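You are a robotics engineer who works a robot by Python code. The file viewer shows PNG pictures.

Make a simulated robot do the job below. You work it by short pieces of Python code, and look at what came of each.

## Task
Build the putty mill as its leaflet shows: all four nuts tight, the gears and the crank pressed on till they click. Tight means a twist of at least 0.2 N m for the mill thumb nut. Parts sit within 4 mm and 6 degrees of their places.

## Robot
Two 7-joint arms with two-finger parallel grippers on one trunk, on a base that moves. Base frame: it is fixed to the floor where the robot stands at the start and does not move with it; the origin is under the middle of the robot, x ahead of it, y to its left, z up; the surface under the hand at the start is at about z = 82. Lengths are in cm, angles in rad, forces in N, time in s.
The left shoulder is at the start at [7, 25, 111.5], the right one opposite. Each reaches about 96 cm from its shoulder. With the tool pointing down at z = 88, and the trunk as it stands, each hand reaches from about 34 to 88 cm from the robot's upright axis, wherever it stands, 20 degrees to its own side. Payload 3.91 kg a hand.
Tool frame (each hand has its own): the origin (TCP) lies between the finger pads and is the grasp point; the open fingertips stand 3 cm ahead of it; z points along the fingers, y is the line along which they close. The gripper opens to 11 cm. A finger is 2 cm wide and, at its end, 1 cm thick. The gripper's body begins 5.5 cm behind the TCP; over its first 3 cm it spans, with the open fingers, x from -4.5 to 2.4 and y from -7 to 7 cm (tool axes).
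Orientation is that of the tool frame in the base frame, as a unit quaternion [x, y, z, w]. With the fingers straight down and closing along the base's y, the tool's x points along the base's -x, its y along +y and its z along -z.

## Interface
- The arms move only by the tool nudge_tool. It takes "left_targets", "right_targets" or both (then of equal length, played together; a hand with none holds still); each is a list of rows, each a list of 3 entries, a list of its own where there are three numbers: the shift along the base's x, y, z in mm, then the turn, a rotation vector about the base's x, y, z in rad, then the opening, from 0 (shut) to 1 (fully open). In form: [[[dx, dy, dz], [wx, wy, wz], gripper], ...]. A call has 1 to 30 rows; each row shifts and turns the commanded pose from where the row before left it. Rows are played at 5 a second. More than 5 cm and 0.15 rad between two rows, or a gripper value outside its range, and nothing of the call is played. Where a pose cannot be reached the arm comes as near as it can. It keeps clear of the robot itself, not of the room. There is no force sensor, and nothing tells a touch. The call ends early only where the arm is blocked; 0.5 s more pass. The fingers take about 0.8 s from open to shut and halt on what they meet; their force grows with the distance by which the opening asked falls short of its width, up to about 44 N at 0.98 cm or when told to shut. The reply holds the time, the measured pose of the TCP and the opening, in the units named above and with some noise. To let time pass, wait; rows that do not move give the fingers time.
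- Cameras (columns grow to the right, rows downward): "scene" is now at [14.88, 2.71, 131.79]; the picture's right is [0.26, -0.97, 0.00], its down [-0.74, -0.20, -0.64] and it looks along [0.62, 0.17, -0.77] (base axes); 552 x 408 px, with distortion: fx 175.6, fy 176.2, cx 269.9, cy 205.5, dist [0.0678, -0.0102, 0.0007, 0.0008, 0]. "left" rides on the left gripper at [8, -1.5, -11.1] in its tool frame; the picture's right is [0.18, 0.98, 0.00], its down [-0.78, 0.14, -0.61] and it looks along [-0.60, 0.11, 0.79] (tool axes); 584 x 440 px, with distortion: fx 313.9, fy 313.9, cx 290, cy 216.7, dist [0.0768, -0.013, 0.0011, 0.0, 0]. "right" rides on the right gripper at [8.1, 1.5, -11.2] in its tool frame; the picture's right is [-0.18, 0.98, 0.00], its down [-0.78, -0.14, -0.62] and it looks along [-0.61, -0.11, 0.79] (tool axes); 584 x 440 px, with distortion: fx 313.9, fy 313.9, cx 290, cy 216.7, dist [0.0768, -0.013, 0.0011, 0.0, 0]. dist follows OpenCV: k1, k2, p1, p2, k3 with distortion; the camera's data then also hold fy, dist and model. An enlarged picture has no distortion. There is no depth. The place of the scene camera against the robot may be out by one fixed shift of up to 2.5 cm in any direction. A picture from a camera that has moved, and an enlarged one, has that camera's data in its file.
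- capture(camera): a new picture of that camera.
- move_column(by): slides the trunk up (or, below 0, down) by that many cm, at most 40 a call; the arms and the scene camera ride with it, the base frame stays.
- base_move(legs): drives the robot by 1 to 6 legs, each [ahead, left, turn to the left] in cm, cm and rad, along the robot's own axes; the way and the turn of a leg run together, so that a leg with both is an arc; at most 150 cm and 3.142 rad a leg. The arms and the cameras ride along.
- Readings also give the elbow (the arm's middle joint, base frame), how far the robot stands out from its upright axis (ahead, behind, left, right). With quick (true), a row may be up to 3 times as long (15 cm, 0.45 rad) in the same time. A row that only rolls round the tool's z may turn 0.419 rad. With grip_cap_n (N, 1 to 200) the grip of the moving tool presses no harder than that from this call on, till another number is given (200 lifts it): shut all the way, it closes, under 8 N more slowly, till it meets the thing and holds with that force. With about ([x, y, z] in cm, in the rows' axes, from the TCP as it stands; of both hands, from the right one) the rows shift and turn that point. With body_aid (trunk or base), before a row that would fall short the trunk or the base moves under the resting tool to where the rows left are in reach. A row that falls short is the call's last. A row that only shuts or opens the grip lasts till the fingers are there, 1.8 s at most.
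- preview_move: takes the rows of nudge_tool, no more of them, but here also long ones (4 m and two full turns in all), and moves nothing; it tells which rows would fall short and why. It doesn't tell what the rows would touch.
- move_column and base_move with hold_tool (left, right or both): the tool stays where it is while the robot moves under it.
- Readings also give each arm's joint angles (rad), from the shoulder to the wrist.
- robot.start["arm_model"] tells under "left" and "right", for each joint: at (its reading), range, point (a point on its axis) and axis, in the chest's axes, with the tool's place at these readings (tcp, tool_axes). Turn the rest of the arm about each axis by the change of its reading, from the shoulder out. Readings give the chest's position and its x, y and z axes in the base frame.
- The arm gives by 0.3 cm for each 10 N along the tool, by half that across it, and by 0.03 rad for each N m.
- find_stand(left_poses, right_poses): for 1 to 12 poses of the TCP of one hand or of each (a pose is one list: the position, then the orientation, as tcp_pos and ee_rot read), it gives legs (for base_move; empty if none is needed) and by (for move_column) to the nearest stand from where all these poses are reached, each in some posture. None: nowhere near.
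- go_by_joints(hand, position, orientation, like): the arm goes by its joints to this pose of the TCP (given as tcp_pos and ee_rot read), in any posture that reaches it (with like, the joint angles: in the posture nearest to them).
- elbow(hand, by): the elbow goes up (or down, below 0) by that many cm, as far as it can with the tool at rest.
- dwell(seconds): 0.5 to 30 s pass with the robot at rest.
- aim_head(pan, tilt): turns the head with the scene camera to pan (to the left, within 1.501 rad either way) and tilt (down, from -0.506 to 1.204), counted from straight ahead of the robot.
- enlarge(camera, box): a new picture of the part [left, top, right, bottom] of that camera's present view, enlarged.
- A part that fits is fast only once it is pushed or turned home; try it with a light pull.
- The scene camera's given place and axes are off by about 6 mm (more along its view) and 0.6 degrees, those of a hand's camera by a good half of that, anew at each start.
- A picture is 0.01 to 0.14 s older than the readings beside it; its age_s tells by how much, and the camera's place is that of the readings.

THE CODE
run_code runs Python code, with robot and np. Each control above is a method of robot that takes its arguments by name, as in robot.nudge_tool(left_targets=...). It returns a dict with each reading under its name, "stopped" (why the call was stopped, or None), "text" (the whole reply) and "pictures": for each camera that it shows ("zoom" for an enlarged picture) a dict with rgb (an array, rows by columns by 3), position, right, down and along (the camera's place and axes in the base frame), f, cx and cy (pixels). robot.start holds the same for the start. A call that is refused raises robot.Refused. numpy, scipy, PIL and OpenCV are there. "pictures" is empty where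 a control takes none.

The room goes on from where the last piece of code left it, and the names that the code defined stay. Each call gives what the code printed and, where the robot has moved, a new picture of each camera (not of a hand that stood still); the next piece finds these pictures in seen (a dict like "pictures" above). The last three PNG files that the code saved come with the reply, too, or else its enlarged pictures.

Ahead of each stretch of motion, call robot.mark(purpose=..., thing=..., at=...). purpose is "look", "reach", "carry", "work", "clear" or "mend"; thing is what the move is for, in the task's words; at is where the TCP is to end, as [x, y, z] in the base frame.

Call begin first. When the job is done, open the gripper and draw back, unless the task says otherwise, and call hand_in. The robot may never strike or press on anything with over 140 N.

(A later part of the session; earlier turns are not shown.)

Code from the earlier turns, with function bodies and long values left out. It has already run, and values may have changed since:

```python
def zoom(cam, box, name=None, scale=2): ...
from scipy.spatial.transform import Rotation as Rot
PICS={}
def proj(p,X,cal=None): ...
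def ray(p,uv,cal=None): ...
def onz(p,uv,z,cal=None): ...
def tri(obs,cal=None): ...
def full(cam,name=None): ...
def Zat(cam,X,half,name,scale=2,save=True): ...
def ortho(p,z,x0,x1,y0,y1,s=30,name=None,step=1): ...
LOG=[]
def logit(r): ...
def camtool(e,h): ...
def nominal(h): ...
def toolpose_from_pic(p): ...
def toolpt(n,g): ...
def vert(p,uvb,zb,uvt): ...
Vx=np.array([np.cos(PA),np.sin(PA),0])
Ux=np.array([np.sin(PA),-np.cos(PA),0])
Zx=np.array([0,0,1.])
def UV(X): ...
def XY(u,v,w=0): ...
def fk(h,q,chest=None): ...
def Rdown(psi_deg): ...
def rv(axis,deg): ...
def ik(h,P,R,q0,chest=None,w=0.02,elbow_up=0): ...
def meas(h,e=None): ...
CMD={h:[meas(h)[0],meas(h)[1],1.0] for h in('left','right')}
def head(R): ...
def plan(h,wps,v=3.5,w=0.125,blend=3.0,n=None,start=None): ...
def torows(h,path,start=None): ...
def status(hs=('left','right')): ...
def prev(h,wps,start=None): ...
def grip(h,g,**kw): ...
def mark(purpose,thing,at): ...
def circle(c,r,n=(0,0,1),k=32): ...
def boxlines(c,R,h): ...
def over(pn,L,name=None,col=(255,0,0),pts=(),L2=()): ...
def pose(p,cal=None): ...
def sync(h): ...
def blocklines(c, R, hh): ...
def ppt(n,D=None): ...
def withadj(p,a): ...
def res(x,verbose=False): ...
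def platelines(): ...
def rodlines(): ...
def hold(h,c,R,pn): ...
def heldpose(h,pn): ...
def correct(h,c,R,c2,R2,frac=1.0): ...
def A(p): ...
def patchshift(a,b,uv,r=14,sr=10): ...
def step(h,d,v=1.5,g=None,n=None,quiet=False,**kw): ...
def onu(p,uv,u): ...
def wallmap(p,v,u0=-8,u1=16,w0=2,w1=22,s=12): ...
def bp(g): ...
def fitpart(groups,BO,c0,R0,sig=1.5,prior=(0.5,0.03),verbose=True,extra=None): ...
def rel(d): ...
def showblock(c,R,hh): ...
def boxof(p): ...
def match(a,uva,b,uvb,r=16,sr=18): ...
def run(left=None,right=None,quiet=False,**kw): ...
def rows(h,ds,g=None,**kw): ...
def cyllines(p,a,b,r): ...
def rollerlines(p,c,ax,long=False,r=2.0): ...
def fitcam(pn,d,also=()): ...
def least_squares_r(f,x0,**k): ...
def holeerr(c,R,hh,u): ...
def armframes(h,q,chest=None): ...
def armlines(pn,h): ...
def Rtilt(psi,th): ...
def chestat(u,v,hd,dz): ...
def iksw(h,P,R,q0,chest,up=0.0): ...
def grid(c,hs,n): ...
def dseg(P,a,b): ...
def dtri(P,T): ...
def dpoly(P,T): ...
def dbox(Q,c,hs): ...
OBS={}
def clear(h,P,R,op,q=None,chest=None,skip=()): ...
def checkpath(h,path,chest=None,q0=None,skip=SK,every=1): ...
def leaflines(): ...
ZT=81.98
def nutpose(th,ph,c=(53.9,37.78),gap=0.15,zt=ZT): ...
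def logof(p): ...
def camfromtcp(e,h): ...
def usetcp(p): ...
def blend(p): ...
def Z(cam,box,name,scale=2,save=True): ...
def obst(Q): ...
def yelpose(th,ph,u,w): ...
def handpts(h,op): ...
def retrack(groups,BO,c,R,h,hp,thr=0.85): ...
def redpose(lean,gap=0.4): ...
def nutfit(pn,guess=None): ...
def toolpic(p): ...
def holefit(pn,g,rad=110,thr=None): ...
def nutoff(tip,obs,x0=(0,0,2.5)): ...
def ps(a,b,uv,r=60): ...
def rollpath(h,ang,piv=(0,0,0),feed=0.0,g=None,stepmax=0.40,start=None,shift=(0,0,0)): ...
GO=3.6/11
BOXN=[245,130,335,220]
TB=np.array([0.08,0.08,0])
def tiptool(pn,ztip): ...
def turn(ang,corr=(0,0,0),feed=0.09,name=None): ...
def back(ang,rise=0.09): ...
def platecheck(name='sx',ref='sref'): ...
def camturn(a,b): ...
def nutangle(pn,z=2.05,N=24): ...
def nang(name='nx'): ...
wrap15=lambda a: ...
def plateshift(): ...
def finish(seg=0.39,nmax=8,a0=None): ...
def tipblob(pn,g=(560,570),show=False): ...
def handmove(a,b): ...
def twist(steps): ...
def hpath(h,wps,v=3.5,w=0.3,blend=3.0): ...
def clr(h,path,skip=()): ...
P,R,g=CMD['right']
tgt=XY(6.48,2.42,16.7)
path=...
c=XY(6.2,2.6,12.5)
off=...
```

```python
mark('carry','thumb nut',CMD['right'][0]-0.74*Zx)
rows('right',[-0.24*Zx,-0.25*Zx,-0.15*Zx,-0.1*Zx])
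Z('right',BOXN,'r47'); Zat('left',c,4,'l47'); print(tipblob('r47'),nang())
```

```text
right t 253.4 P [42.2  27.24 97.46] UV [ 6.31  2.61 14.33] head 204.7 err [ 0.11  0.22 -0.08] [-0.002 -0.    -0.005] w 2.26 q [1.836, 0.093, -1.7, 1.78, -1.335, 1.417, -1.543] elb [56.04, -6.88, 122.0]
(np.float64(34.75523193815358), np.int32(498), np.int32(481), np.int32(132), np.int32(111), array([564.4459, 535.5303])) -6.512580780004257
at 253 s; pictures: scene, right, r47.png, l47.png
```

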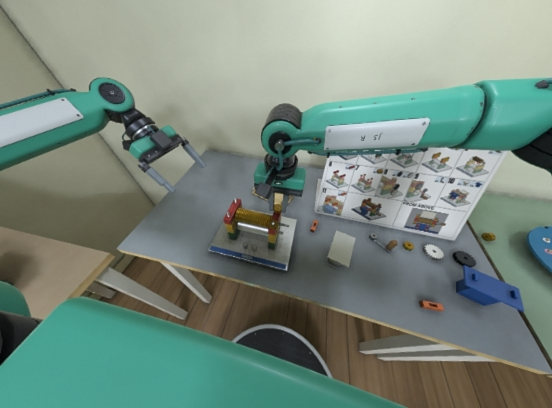

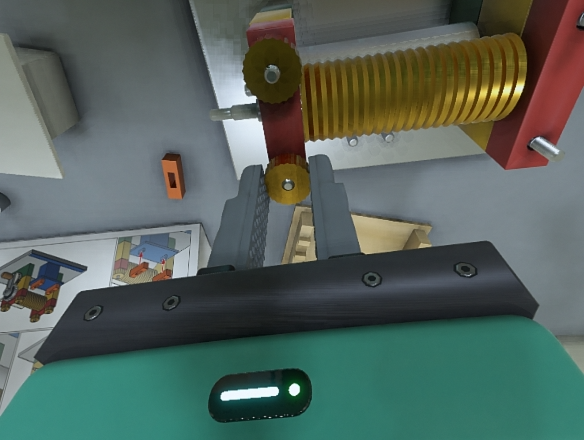

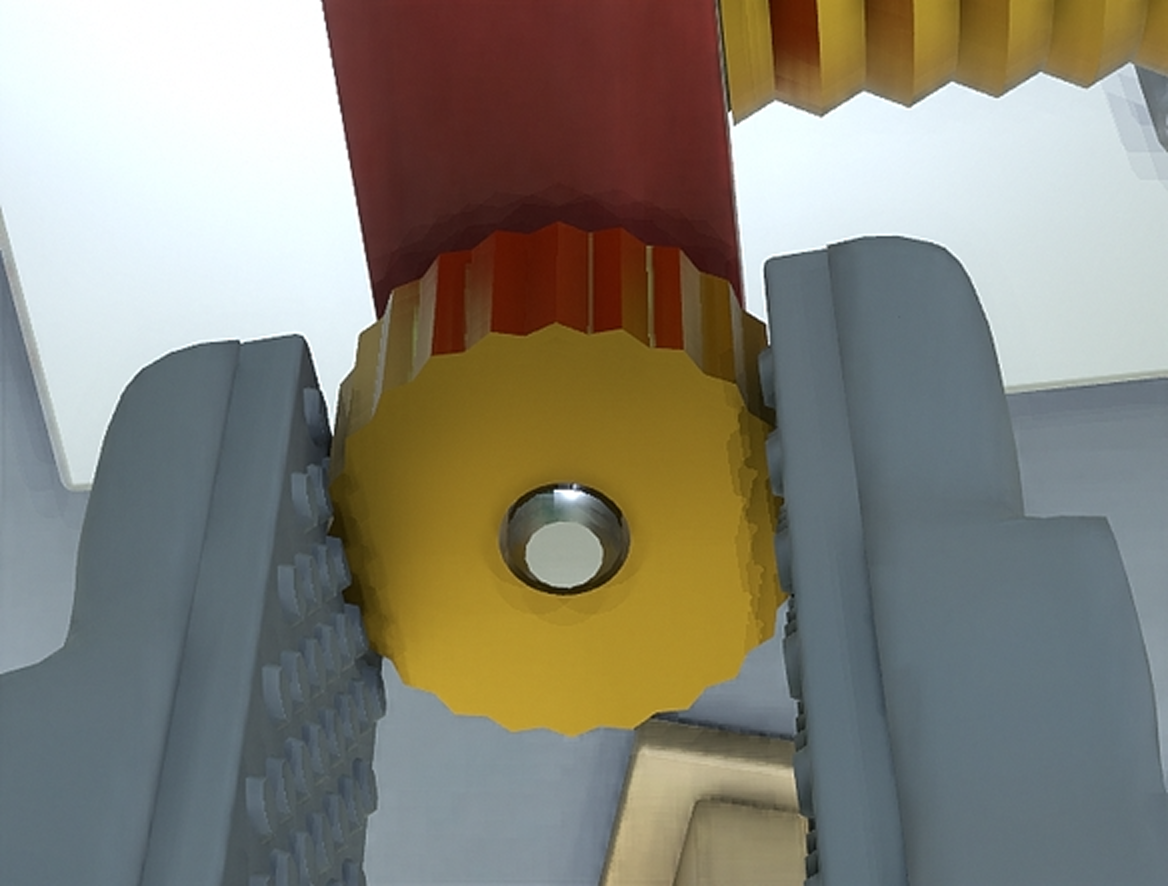

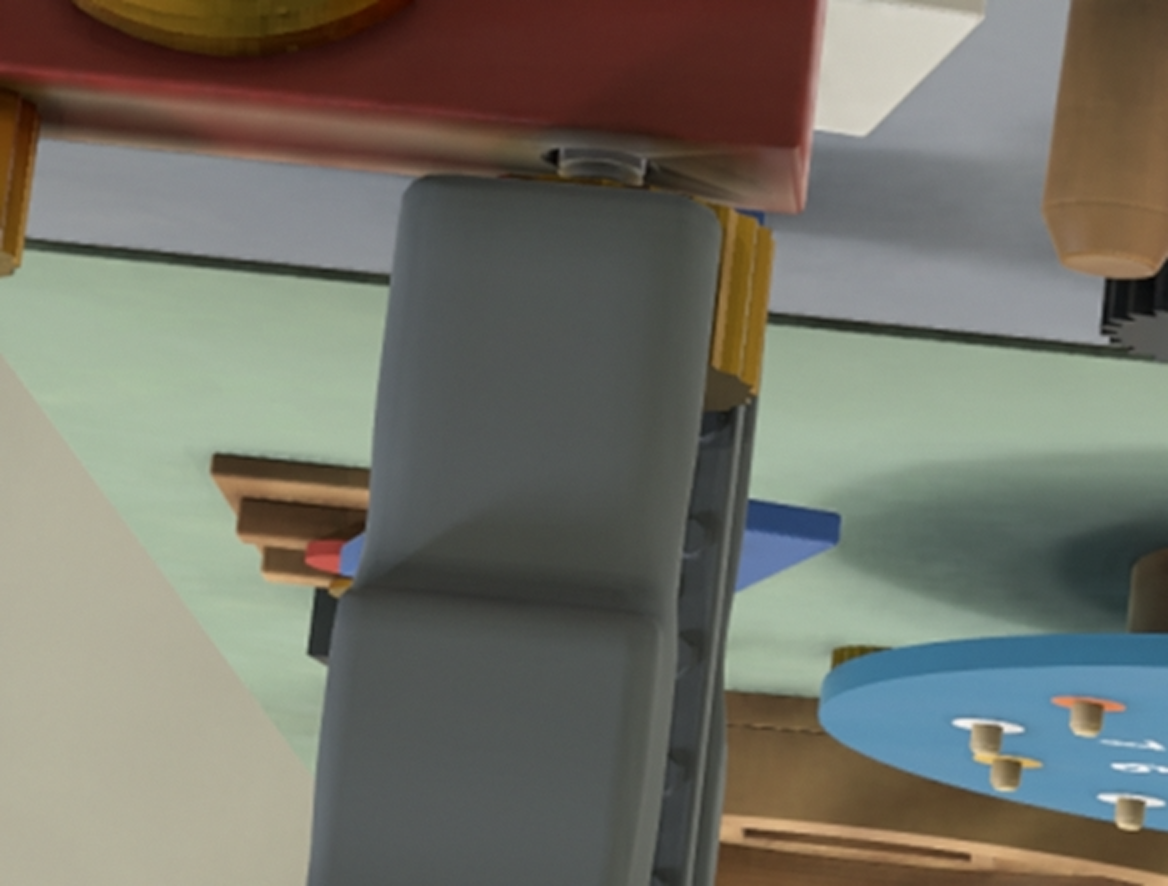

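```python
STK=np.radians(315)
def report(tag):
    a=nang(); b=tipblob('nx'); P,R=meas('right'); e=Rot.from_matrix(R@CMD['right'][1].T).as_rotvec()[2]; s=plateshift(); w=LOG[-1]['right_gripper_width']
    print(tag,'tooth %.1f w %.2f err %.3f j7 %.2f blob'%(a,w,e,LOG[-1]['right_joint angles'][6]),[int(x) for x in b[1:5]],'plate',s.round(0).tolist()); return a,w,s,b
def regrip(ang,rise,ztip,**kw):
    back_rows=rollpath('right',-ang,g=GO,feed=-rise); P,R,g=CMD['right']
    run(right=[(P,R,GO)]+back_rows,quiet=True)
    Z('right',BOXN,'na',save=False); t=tiptool('na',ztip); c_=t[0][:2]; print('  offset',c_.round(2))
    assert np.linalg.norm(c_)<0.4
    P,R,g=CMD['right']; path=[]
    if np.linalg.norm(c_)>0.08: P=P+R@np.r_[c_*0.8,0]; path.append((P,R,GO))
    run(right=path+[(P,R,0.0)],quiet=True,**kw)
def rundown(first,piv,ztip,n=3):
    a0,w0,s0,b=report('start')
    run(right=rollpath('right',first,piv=piv,feed=0.06),quiet=True); a,w,s,b=report('stroke 1'); tot=first
    for i in range(n):
        if w-w0>0.08 or np.abs(s-s0).max()>10: print('early stop'); break
        regrip(STK,0.03,ztip-0.06*(i+1)); a0,w0,_,b=report('  grip')
        run(right=rollpath('right',STK,feed=0.088),quiet=True); a,w,s,b=report('stroke %d'%(i+2)); tot+=STK
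    return tot
Zat('scene',XY(0,0,3),16,'sref',save=False)
mark('work','thumb nut',CMD['right'][0])
tot=rundown(4.3,(0.03,0,0),1.98)
print(tot); status(['right'])
Z('right',BOXN,'r48'); Zat('left',c,4,'l48')
```

```text
start tooth -6.5 w 2.26 err -0.005 j7 -1.54 blob [498, 481, 132, 112] plate [[-0.0, 0.0], [-0.0, 0.0]]
stroke 1 tooth -7.0 w 2.25 err -0.006 j7 2.46 blob [497, 484, 134, 113] plate [[-0.0, -3.0], [-0.0, -3.0]]
  offset [-0.07 -0.05]
  grip tooth -6.6 w 2.25 err -0.001 j7 -2.73 blob [501, 497, 132, 112] plate [[-1.0, -1.0], [-1.0, -1.0]]
stroke 2 tooth 7.4 w 2.25 err -0.006 j7 2.47 blob [499, 497, 134, 123] plate [[-0.0, -3.0], [0.0, -2.0]]
  offset [-0.07  0.01]
  grip tooth -7.0 w 2.26 err -0.001 j7 -2.73 blob [500, 514, 133, 122] plate [[-3.0, -4.0], [-3.0, -4.0]]
stroke 3 tooth 7.4 w 2.26 err -0.008 j7 2.50 blob [498, 511, 136, 135] plate [[-2.0, -2.0], [-2.0, -3.0]]
  offset [-0.08  0.05]
  grip tooth -7.2 w 2.27 err -0.002 j7 -2.73 blob [496, 490, 134, 131] plate [[-2.0, -5.0], [-2.0, -5.0]]
stroke 4 tooth 7.3 w 2.25 err -0.008 j7 2.51 blob [495, 490, 136, 145] plate [[-1.0, -5.0], [-2.0, -5.0]]
20.793361431346412
right t 281.9 P [42.02 27.15 96.97] UV [ 6.33  2.41 13.84] head 318.2 err [-0.01  0.01 -0.34] [-0.     0.004 -0.008] w 2.25 q [2.269, -0.07, -2.135, 1.777, -0.857, 0.962, 2.513] elb [46.78, -3.82, 136.09]
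at 282 s; pictures: scene, right, r48.png, l48.png
```

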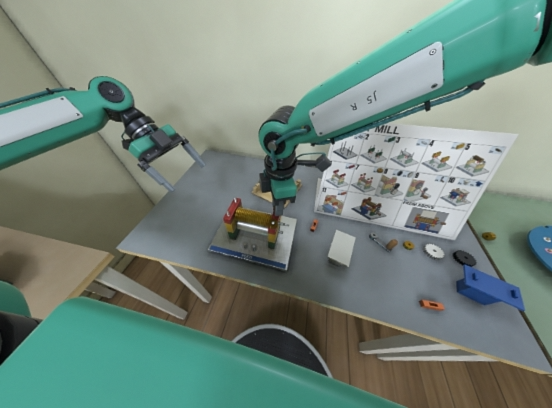

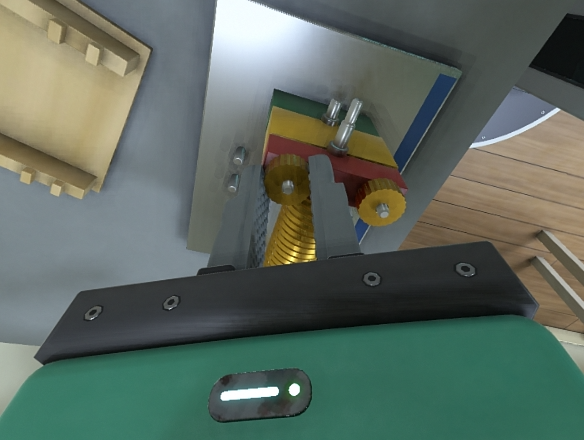

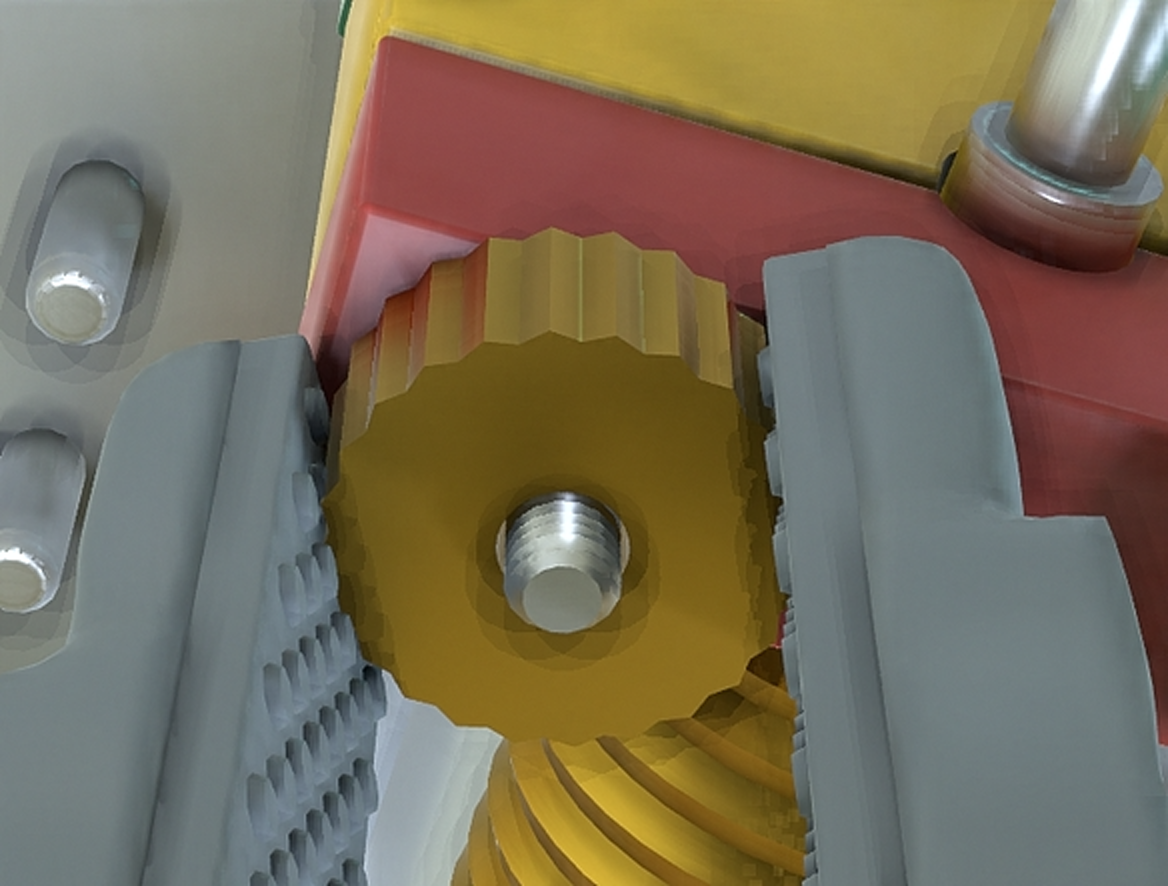

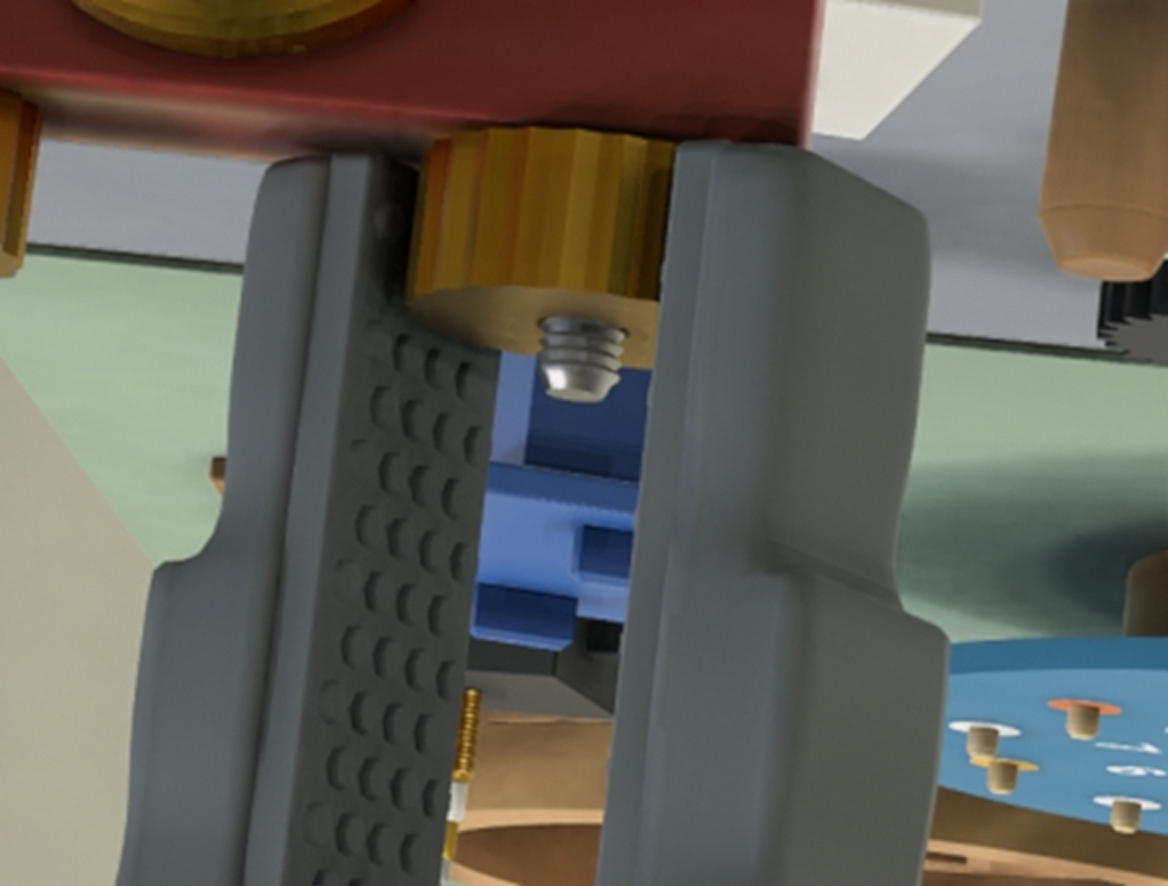

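```python
def tighten(main,ztip,seg=0.2,nmax=8):
    regrip(STK,0.02,ztip,grip_cap_n=35); a0,w0,s0,b=report('  grip'); tot=0
    for i in range(nmax+1):
        s=main if i==0 else seg
        if LOG[-1]['right_joint angles'][6]+s>2.95: print('end of range'); return False
        run(right=rollpath('right',s,feed=0.02*s,stepmax=0.4 if i==0 else 0.2)[(0 if i==0 else -1):],quiet=True); tot+=s
        a,w,sh,b=report('turned %.2f'%tot); P,R=meas('right'); e=Rot.from_matrix(R@CMD['right'][1].T).as_rotvec()[2]
        if np.abs(sh-s0).max()>12: print('plate moves'); return False
        if w-w0>0.06 or (wrap15(a-a0)<-1.8 and e>0.009): return True
        if i==0: a0=a
    return False
mark('work','thumb nut',CMD['right'][0])
print(tighten(4.0,1.72)); status(['right'])
Z('right',BOXN,'r49'); Zat('left',c,4,'l49')
```

```text
offset [-0.07 -0.1 ]
  grip tooth -7.4 w 2.20 err -0.005 j7 -2.72 blob [493, 482, 135, 142] plate [[-0.0, 2.0], [0.0, 2.0]]
turned 4.00 tooth 7.2 w 2.20 err -0.007 j7 1.18 blob [492, 484, 137, 150] plate [[-2.0, -7.0], [-3.0, -7.0]]
turned 4.20 tooth -7.4 w 2.20 err -0.004 j7 1.36 blob [491, 483, 138, 152] plate [[-2.0, -7.0], [-2.0, -6.0]]
turned 4.40 tooth -7.4 w 2.20 err -0.004 j7 1.54 blob [491, 483, 139, 153] plate [[-2.0, -7.0], [-2.0, -6.0]]
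turned 4.60 tooth 6.9 w 2.20 err 0.003 j7 1.73 blob [491, 483, 139, 155] plate [[-1.0, -6.0], [-1.0, -6.0]]
turned 4.80 tooth 5.0 w 2.23 err 0.010 j7 1.90 blob [494, 489, 138, 153] plate [[-2.0, -6.0], [-3.0, -7.0]]
True
right t 291.7 P [42.06 27.24 96.89] UV [ 6.26  2.48 13.76] head 359.2 err [-0.04  0.04 -0.34] [-0.004  0.004  0.01 ] w 2.23 q [2.149, -0.005, -2.016, 1.775, -1.021, 1.084, 1.902] elb [50.64, -4.81, 132.87]
at 292 s; pictures: scene, right, r49.png, l49.png
```

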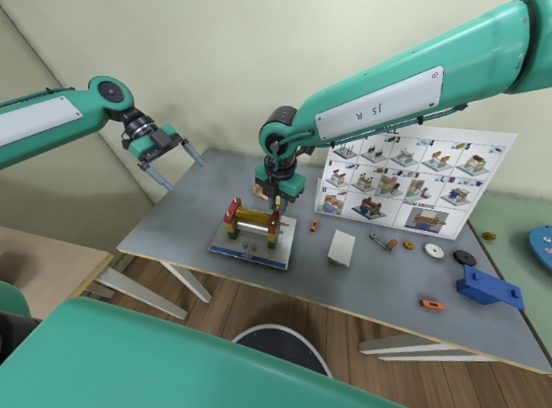

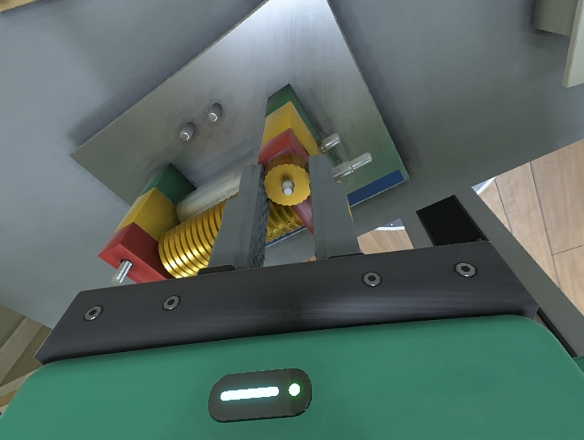

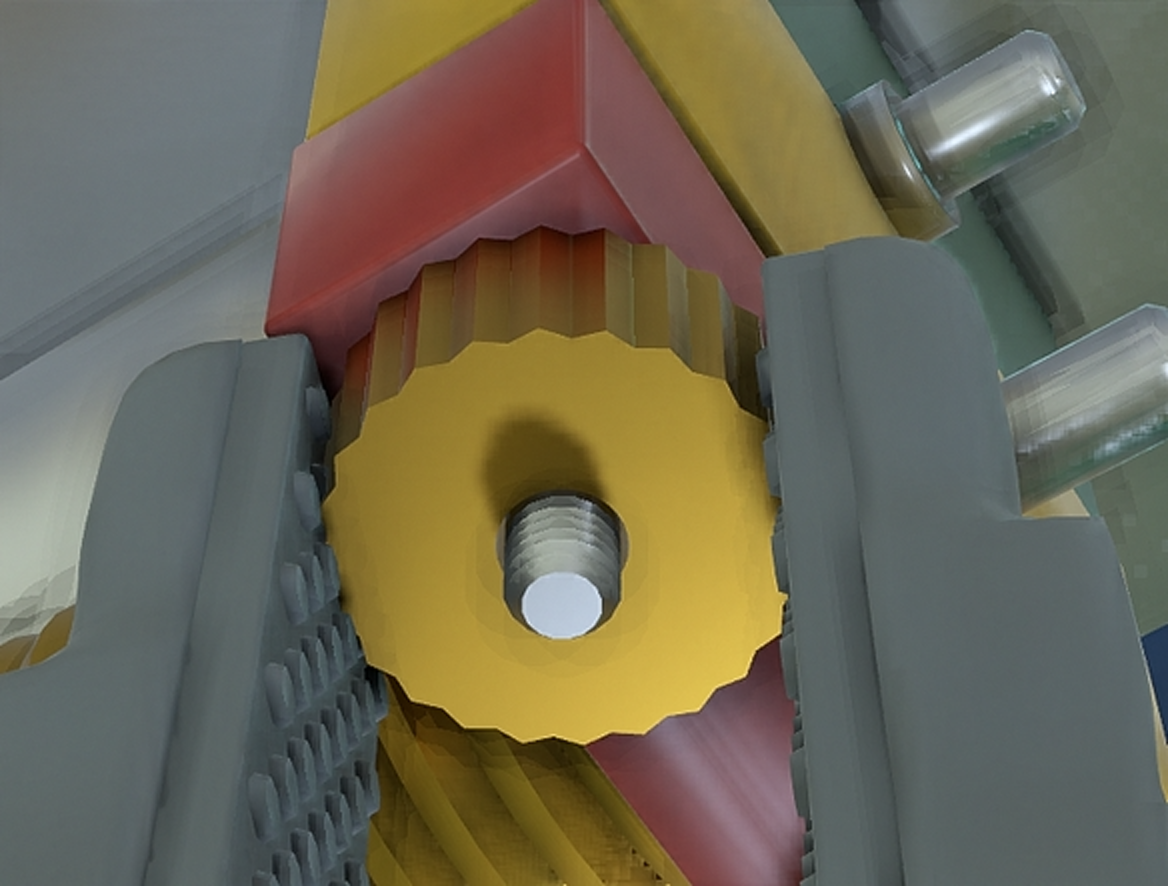

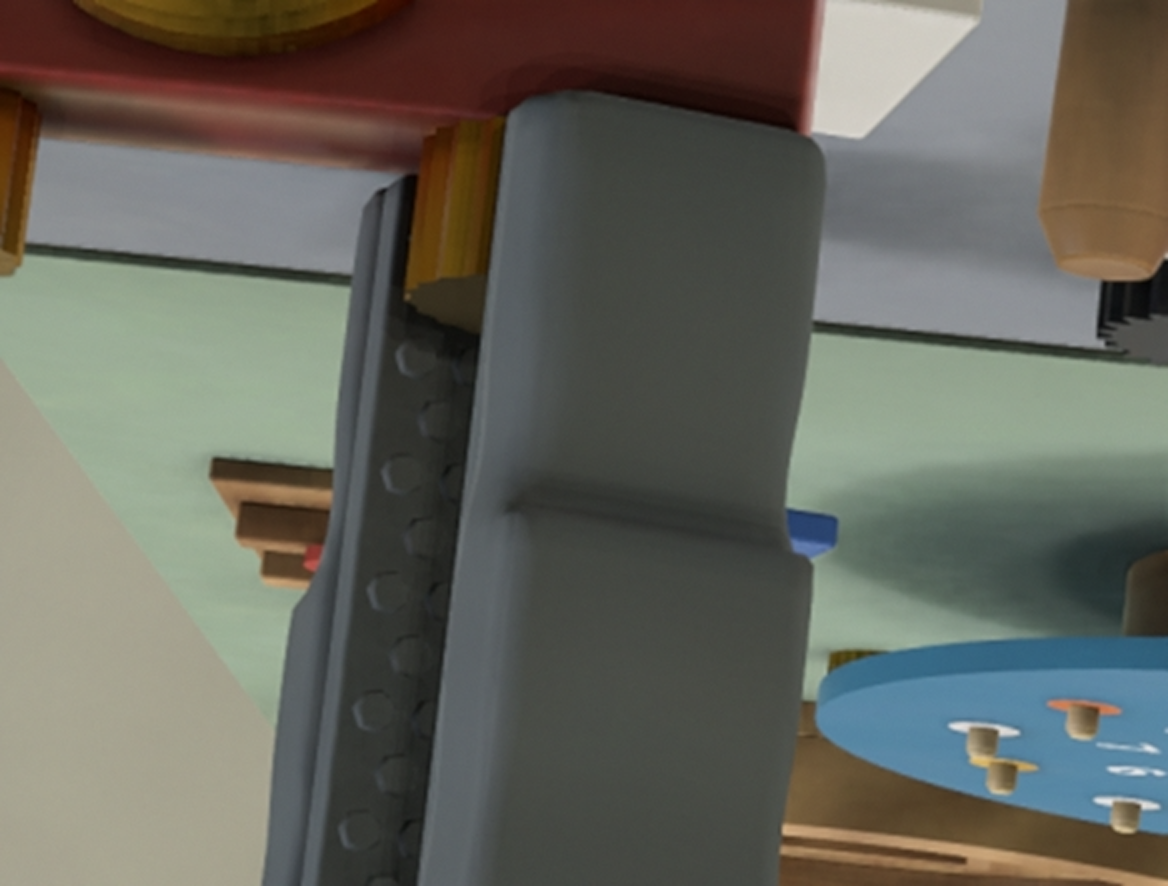

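```python
P,R,g=CMD['right']; h0=(head(R)+180)%360-180
mark('clear','thumb nut',P+4*Zx)
grip('right',GO,quiet=True)
hov=XY(46.1,8.5,6.0)
path=hpath('right',[(P,h0,GO),(P+4*Zx,h0+3,GO),(XY(20,4.5,17.5),h0+30,GO),(XY(44,8.3,12),62,GO),(hov,66.6,GO)],v=3.4,w=0.135,blend=2.5)
print(len(path),clr('right',path[1:]))
mark('reach','thumb nut',XY(46.1,8.5,2.0))
run(right=path)
Z('right',[200,60,380,200],'r50')
```

```text
17 [(-0.1, 'finger', 'crank'), (1.98, 'finger', 'mill'), (2.95, 'finger', 'gears'), (4.57, 'finger', 'leaf'), (5.87, 'finger', 'blue')]
right t 297.0 P [62.2  -7.46 88.83] UV [45.94  8.43  5.7 ] head 66.2 err [-0.12  0.12 -0.3 ] [ 0.003  0.002 -0.007] w 3.65 q [1.963, 0.986, -2.161, 2.032, -1.491, 1.244, 0.194] elb [52.34, -41.54, 119.71]
at 297 s; pictures: scene, right, r50.png
```

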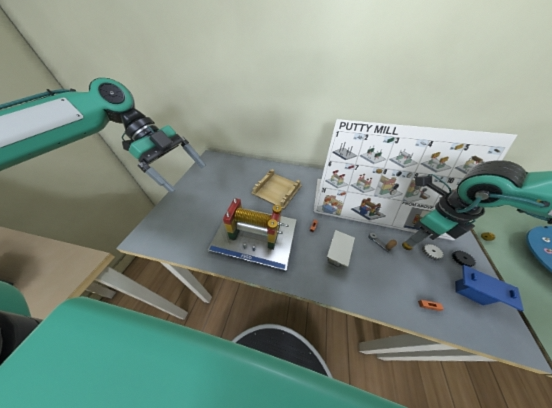

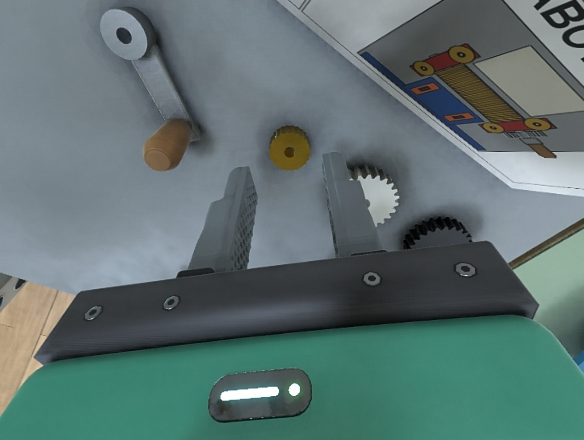

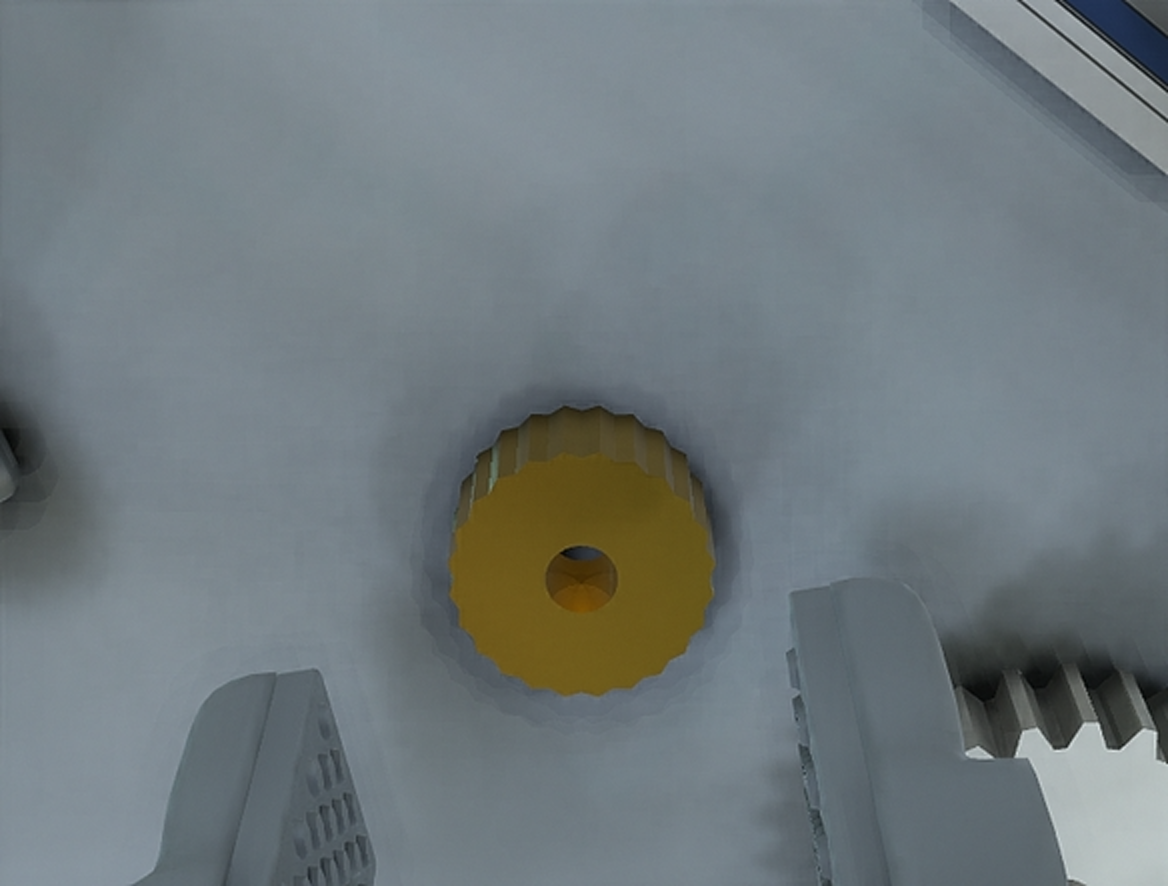

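```python
q=toolpic('r50'); e=holefit('r50',(582,579),55); print(e)
for z in(5.7,5.9,6.1): print(z,onz(q,e[0][0],z)-TB,np.linalg.norm(onz(q,(449,568),z)-onz(q,(715,563),z)))
P,R=meas('right'); print((P[2]-ZT-1.08), toolpose_from_pic(PICS['r50'])[1][2]-ZT-1.08, UV(onz('r50',e[0][0],ZT+1.08)))
Z('right',[40,0,270,180],'r50c'); Z('right',[340,10,584,200],'r50l'); print(OBS['crank'])
```

```text
(((581.1721801757812, 578.8279418945312), (66.66476440429688, 72.53001403808594), 91.45365142822266), np.float64(1.0))
5.7 [0.0911 0.0759 5.7   ] 2.4438165667330134
5.9 [-0.0061  0.0579  5.9   ] 2.47247502912445
6.1 [-0.1033  0.0398  6.1   ] 2.5011334915158865
5.769999999999994 5.779131838640053 [45.95  8.71 -0.07]
([40, 7, 0.8], [4, 3, 2.3])
at 297 s; pictures: r50c.png, r50l.png
```

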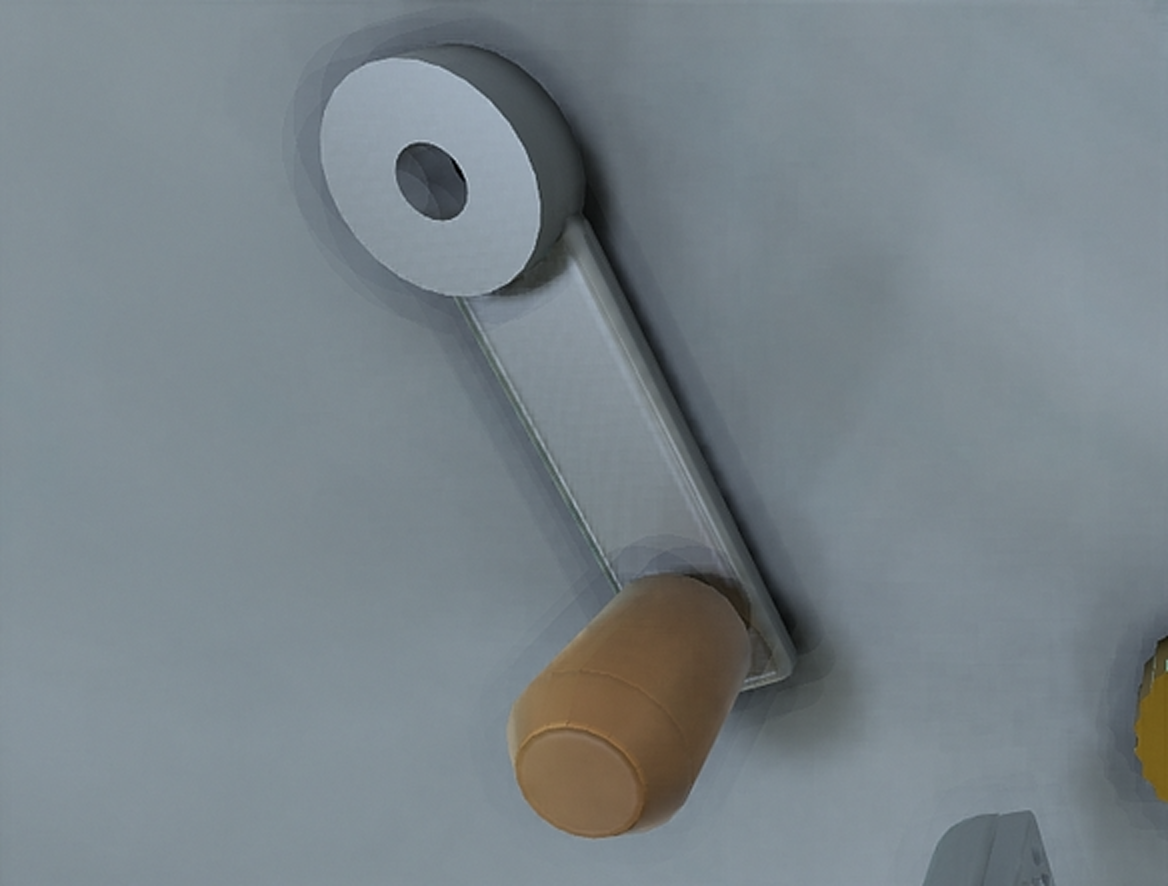

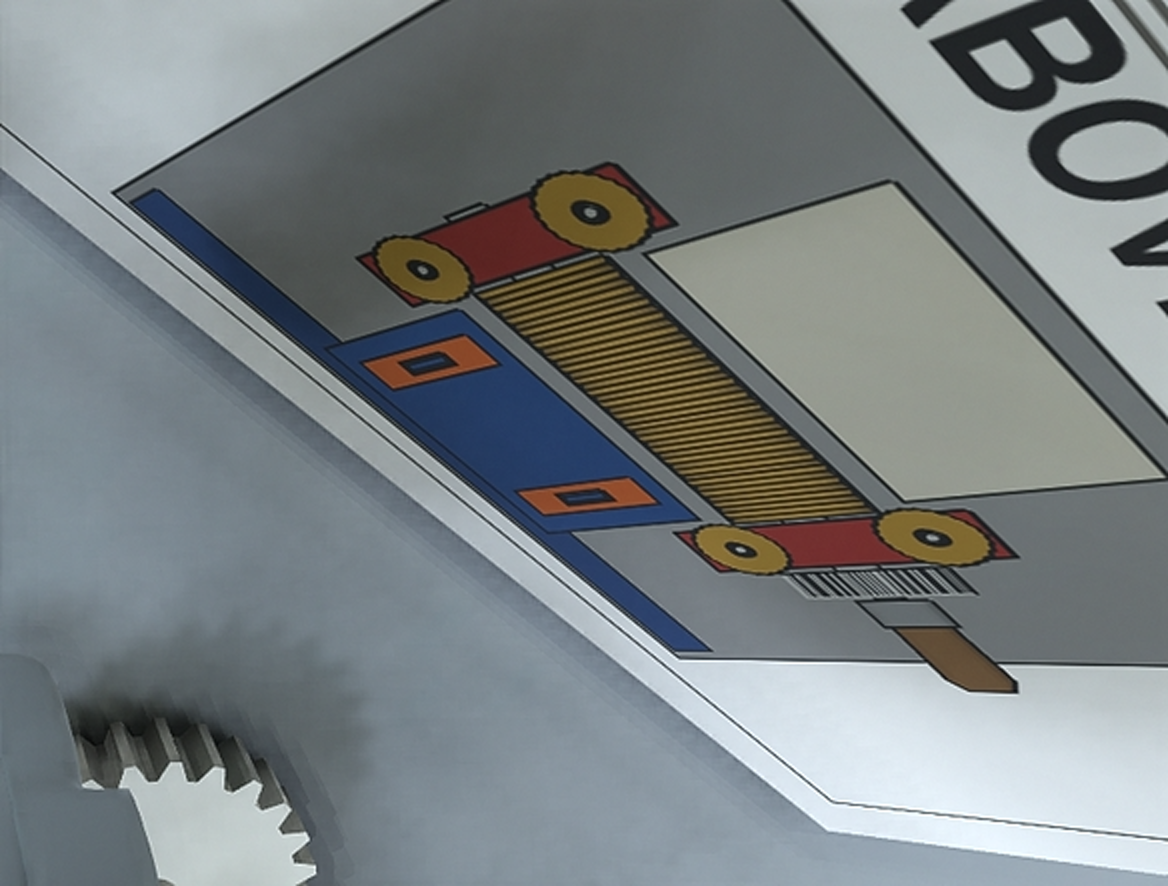

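```python
P,R,g=CMD['right']; d=R@np.array([0.0,0.06,3.78])
mark('reach','thumb nut',P+d)
run(right=plan('right',[(P+d,None,GO)],v=1.6))
grip('right',0.0,grip_cap_n=20)
Z('right',BOXN,'r51'); e=holefit('r51',(562,550),90); print(e,onz(toolpic('r51'),e[0][0],2.12)-TB)
w=LOG[-1]['right_gripper_width']
if 2.15<w<2.5 and e[1]>0.8:
    P,R,g=CMD['right']; tgt=XY(-5.92,-2.78,16.7)
    path=hpath('right',[(P,66.6,0),(P+8*Zx,72,0),(XY(25,4,18),125,0),(XY(-3,-2.4,18),200,0),(tgt,205,0)],v=3.6,w=0.135,blend=2.5)
    print(len(path),clr('right',path[1:]))
    mark('carry','thumb nut',tgt-2.4*Zx)
    run(right=path)
    c=XY(-6.2,-2.6,12.5)
    Zat('right',c,5,'r52'); Zat('left',c,3.5,'l52'); Zat('scene',c,7,'s52')
```

```text
right t 298.4 P [62.39 -7.18 85.04] UV [45.75  8.71  1.91] head 66.2 err [ 0.01  0.43 -0.31] [ 0.003  0.002 -0.007] w 3.65 q [1.888, 0.97, -2.176, 2.014, -1.553, 1.183, 0.211] elb [53.01, -40.8, 117.91]
right t 299.7 P [62.38 -7.21 85.06] UV [45.77  8.69  1.93] head 66.5 err [ 0.    0.4  -0.29] [-0.001  0.002 -0.002] w 2.28 q [1.887, 0.969, -2.175, 2.011, -1.55, 1.189, 0.202] elb [53.01, -40.8, 117.91]
(((564.2159423828125, 560.7714233398438), (112.19291687011719, 132.11178588867188), 90.9656982421875), np.float64(0.9722222222222222)) [-0.0512 -0.0167  2.12  ]
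22 [(0.91, 'finger', 'crank'), (1.4, 'finger', 'mill'), (3.8, 'finger', 'gears'), (5.67, 'cam', 'leaf'), (5.92, 'finger', 'blue')]
right t 305.0 P [32.62 36.79 99.44] UV [-6.09 -2.78 16.31] head 204.7 err [-0.07  0.16 -0.39] [-0.001  0.006 -0.005] w 2.24 q [1.871, -0.22, -1.639, 1.552, -1.272, 1.443, -1.452] elb [50.16, 4.29, 122.75]
at 305 s; pictures: scene, right, r52.png, l52.png, s52.png
```

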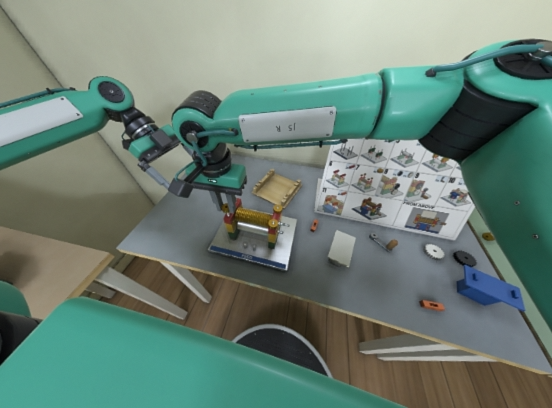

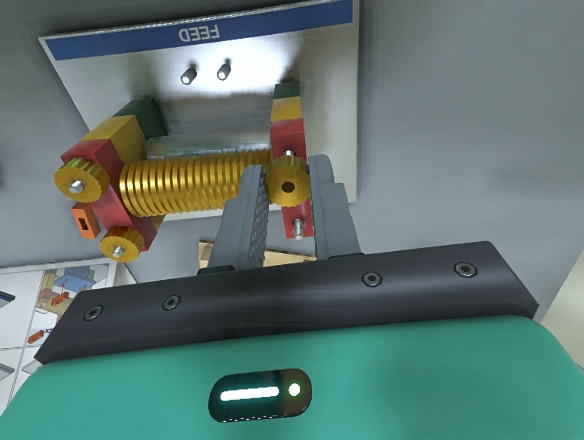

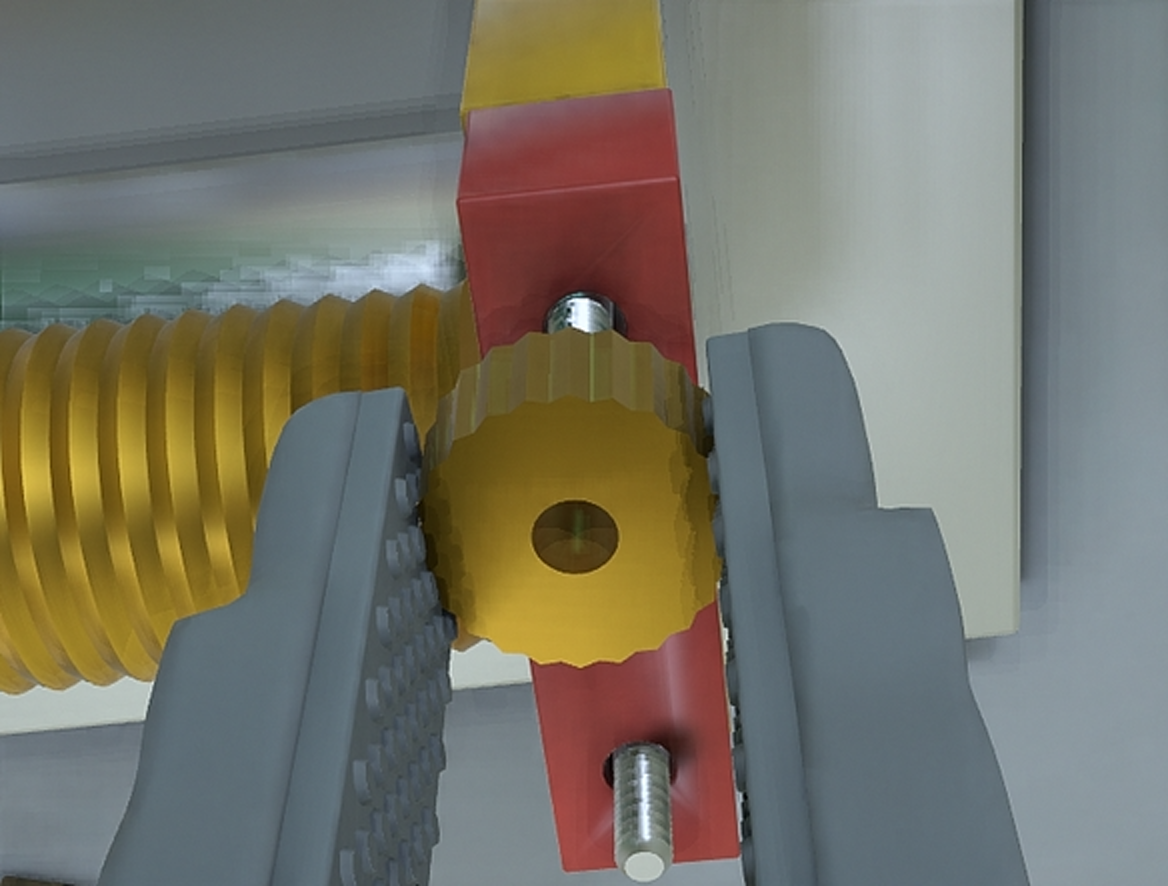

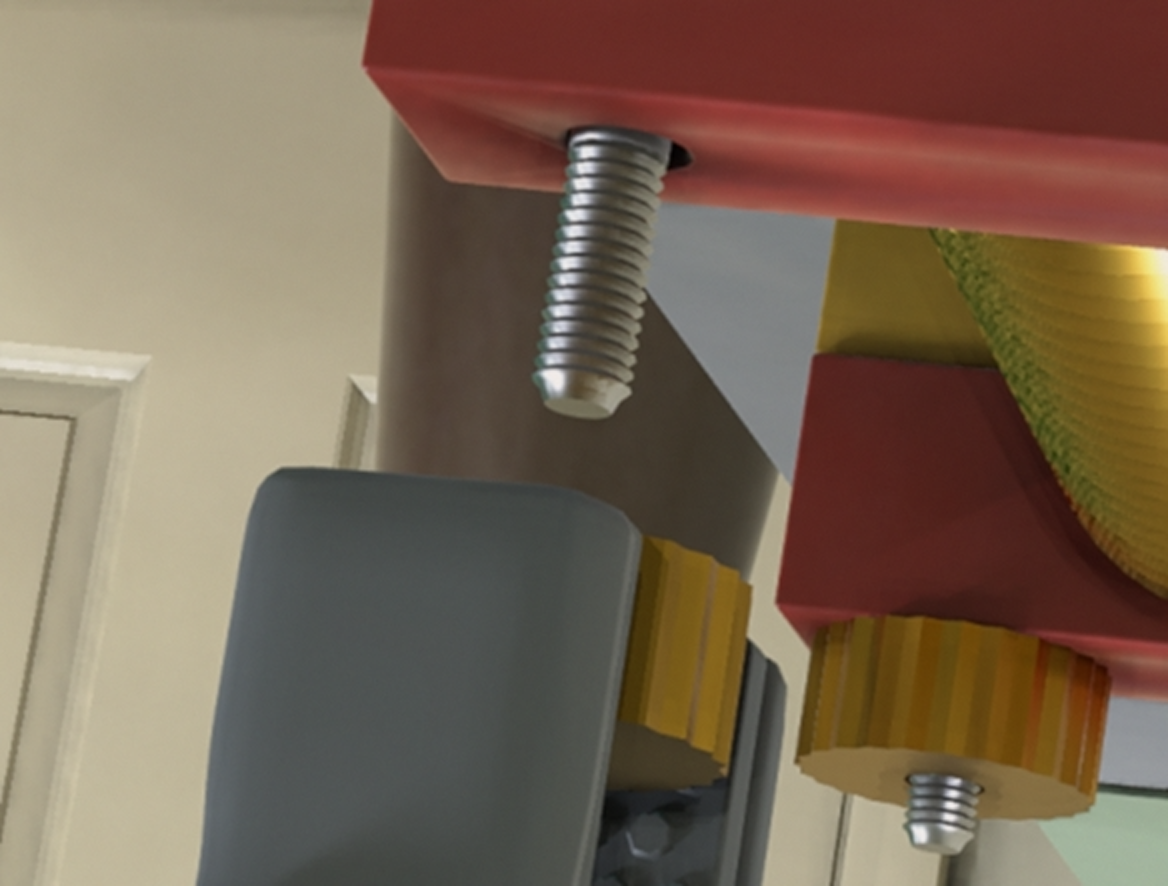

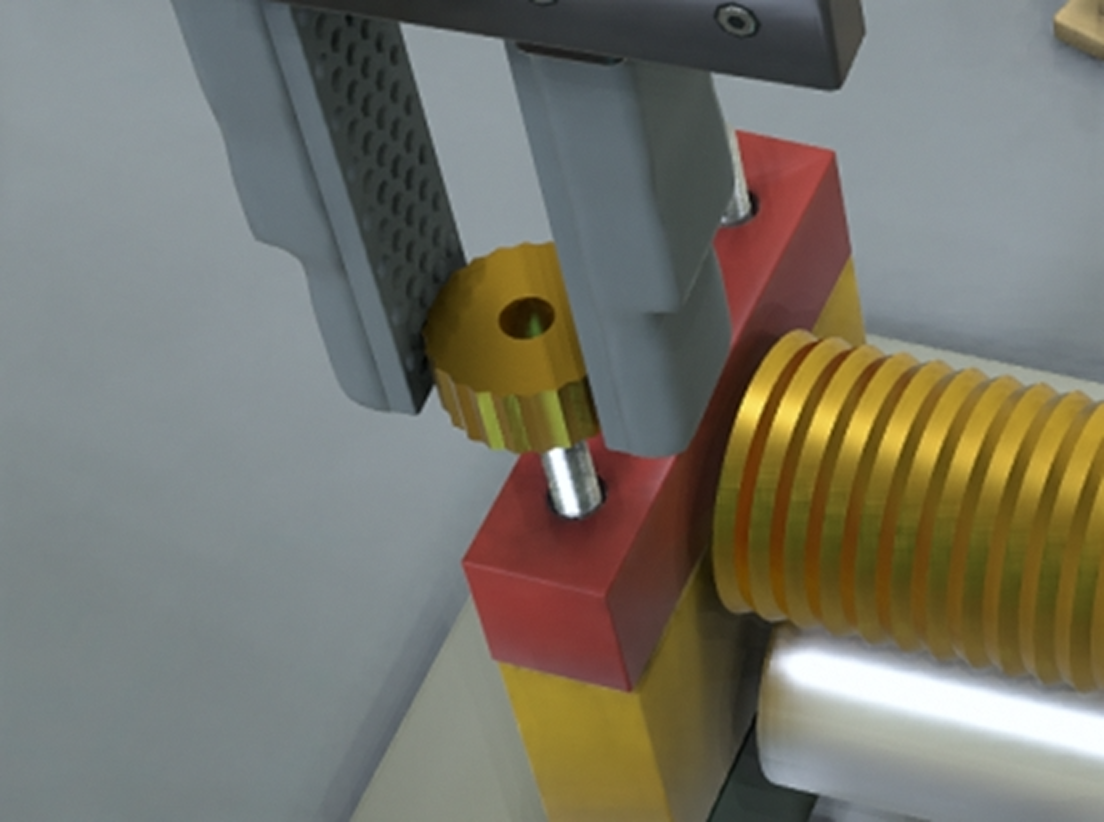

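```python
off=nutoff((-6.2,-2.6,12.08),[('s52',('axis',(565.5,452)),[('hole',(526,317))]),('r52',('axis',(581,320)),[('hole',(575.5,537))]),('l52',(580,408),[('edge_bot',(752,587)),('edge_top',(727,768))])]); print(off)
```

```text
(array([ 0.02  , -0.0756,  2.0141]), array([ 0.005, -0.003, -0.005,  0.009,  0.008, -0.009]))
at 305 s; pictures: none, as the robot has not moved
```

```python
mark('carry','thumb nut',CMD['right'][0]-2.12*Zx)
rows('right',[-0.3*Zx+0.07*Vx-0.02*Ux,-0.35*Zx,-0.25*Zx,-0.2*Zx,-0.15*Zx,-0.15*Zx])
Zat('left',c,3.5,'l53'); Zat('scene',c,7,'s53',save=False); Z('right',BOXN,'r53')
print(holefit('r53',(565,556),90), holefit('s53',(545,392),40), patchshift(PICS['l52'],PICS['l53'],(940,800),40,20))
```

```text
right t 306.7 P [32.73 36.77 98.13] UV [-6.03 -2.69 15.  ] head 204.7 err [-0.01  0.09 -0.3 ] [-0.001  0.006 -0.005] w 2.24 q [1.859, -0.222, -1.67, 1.56, -1.283, 1.412, -1.449] elb [50.39, 4.27, 122.53]
(((564.1832275390625, 560.6490478515625), (111.7926025390625, 132.20118713378906), 91.2276611328125), np.float64(0.875)) (((550.6536254882812, 390.1457824707031), (40.44709014892578, 54.65135192871094), 76.74198150634766), np.float64(0.9861111111111112)) (array([-0.13, -0.04], dtype=float32), 0.98)
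at 307 s; pictures: scene, right, l53.png, r53.png
```

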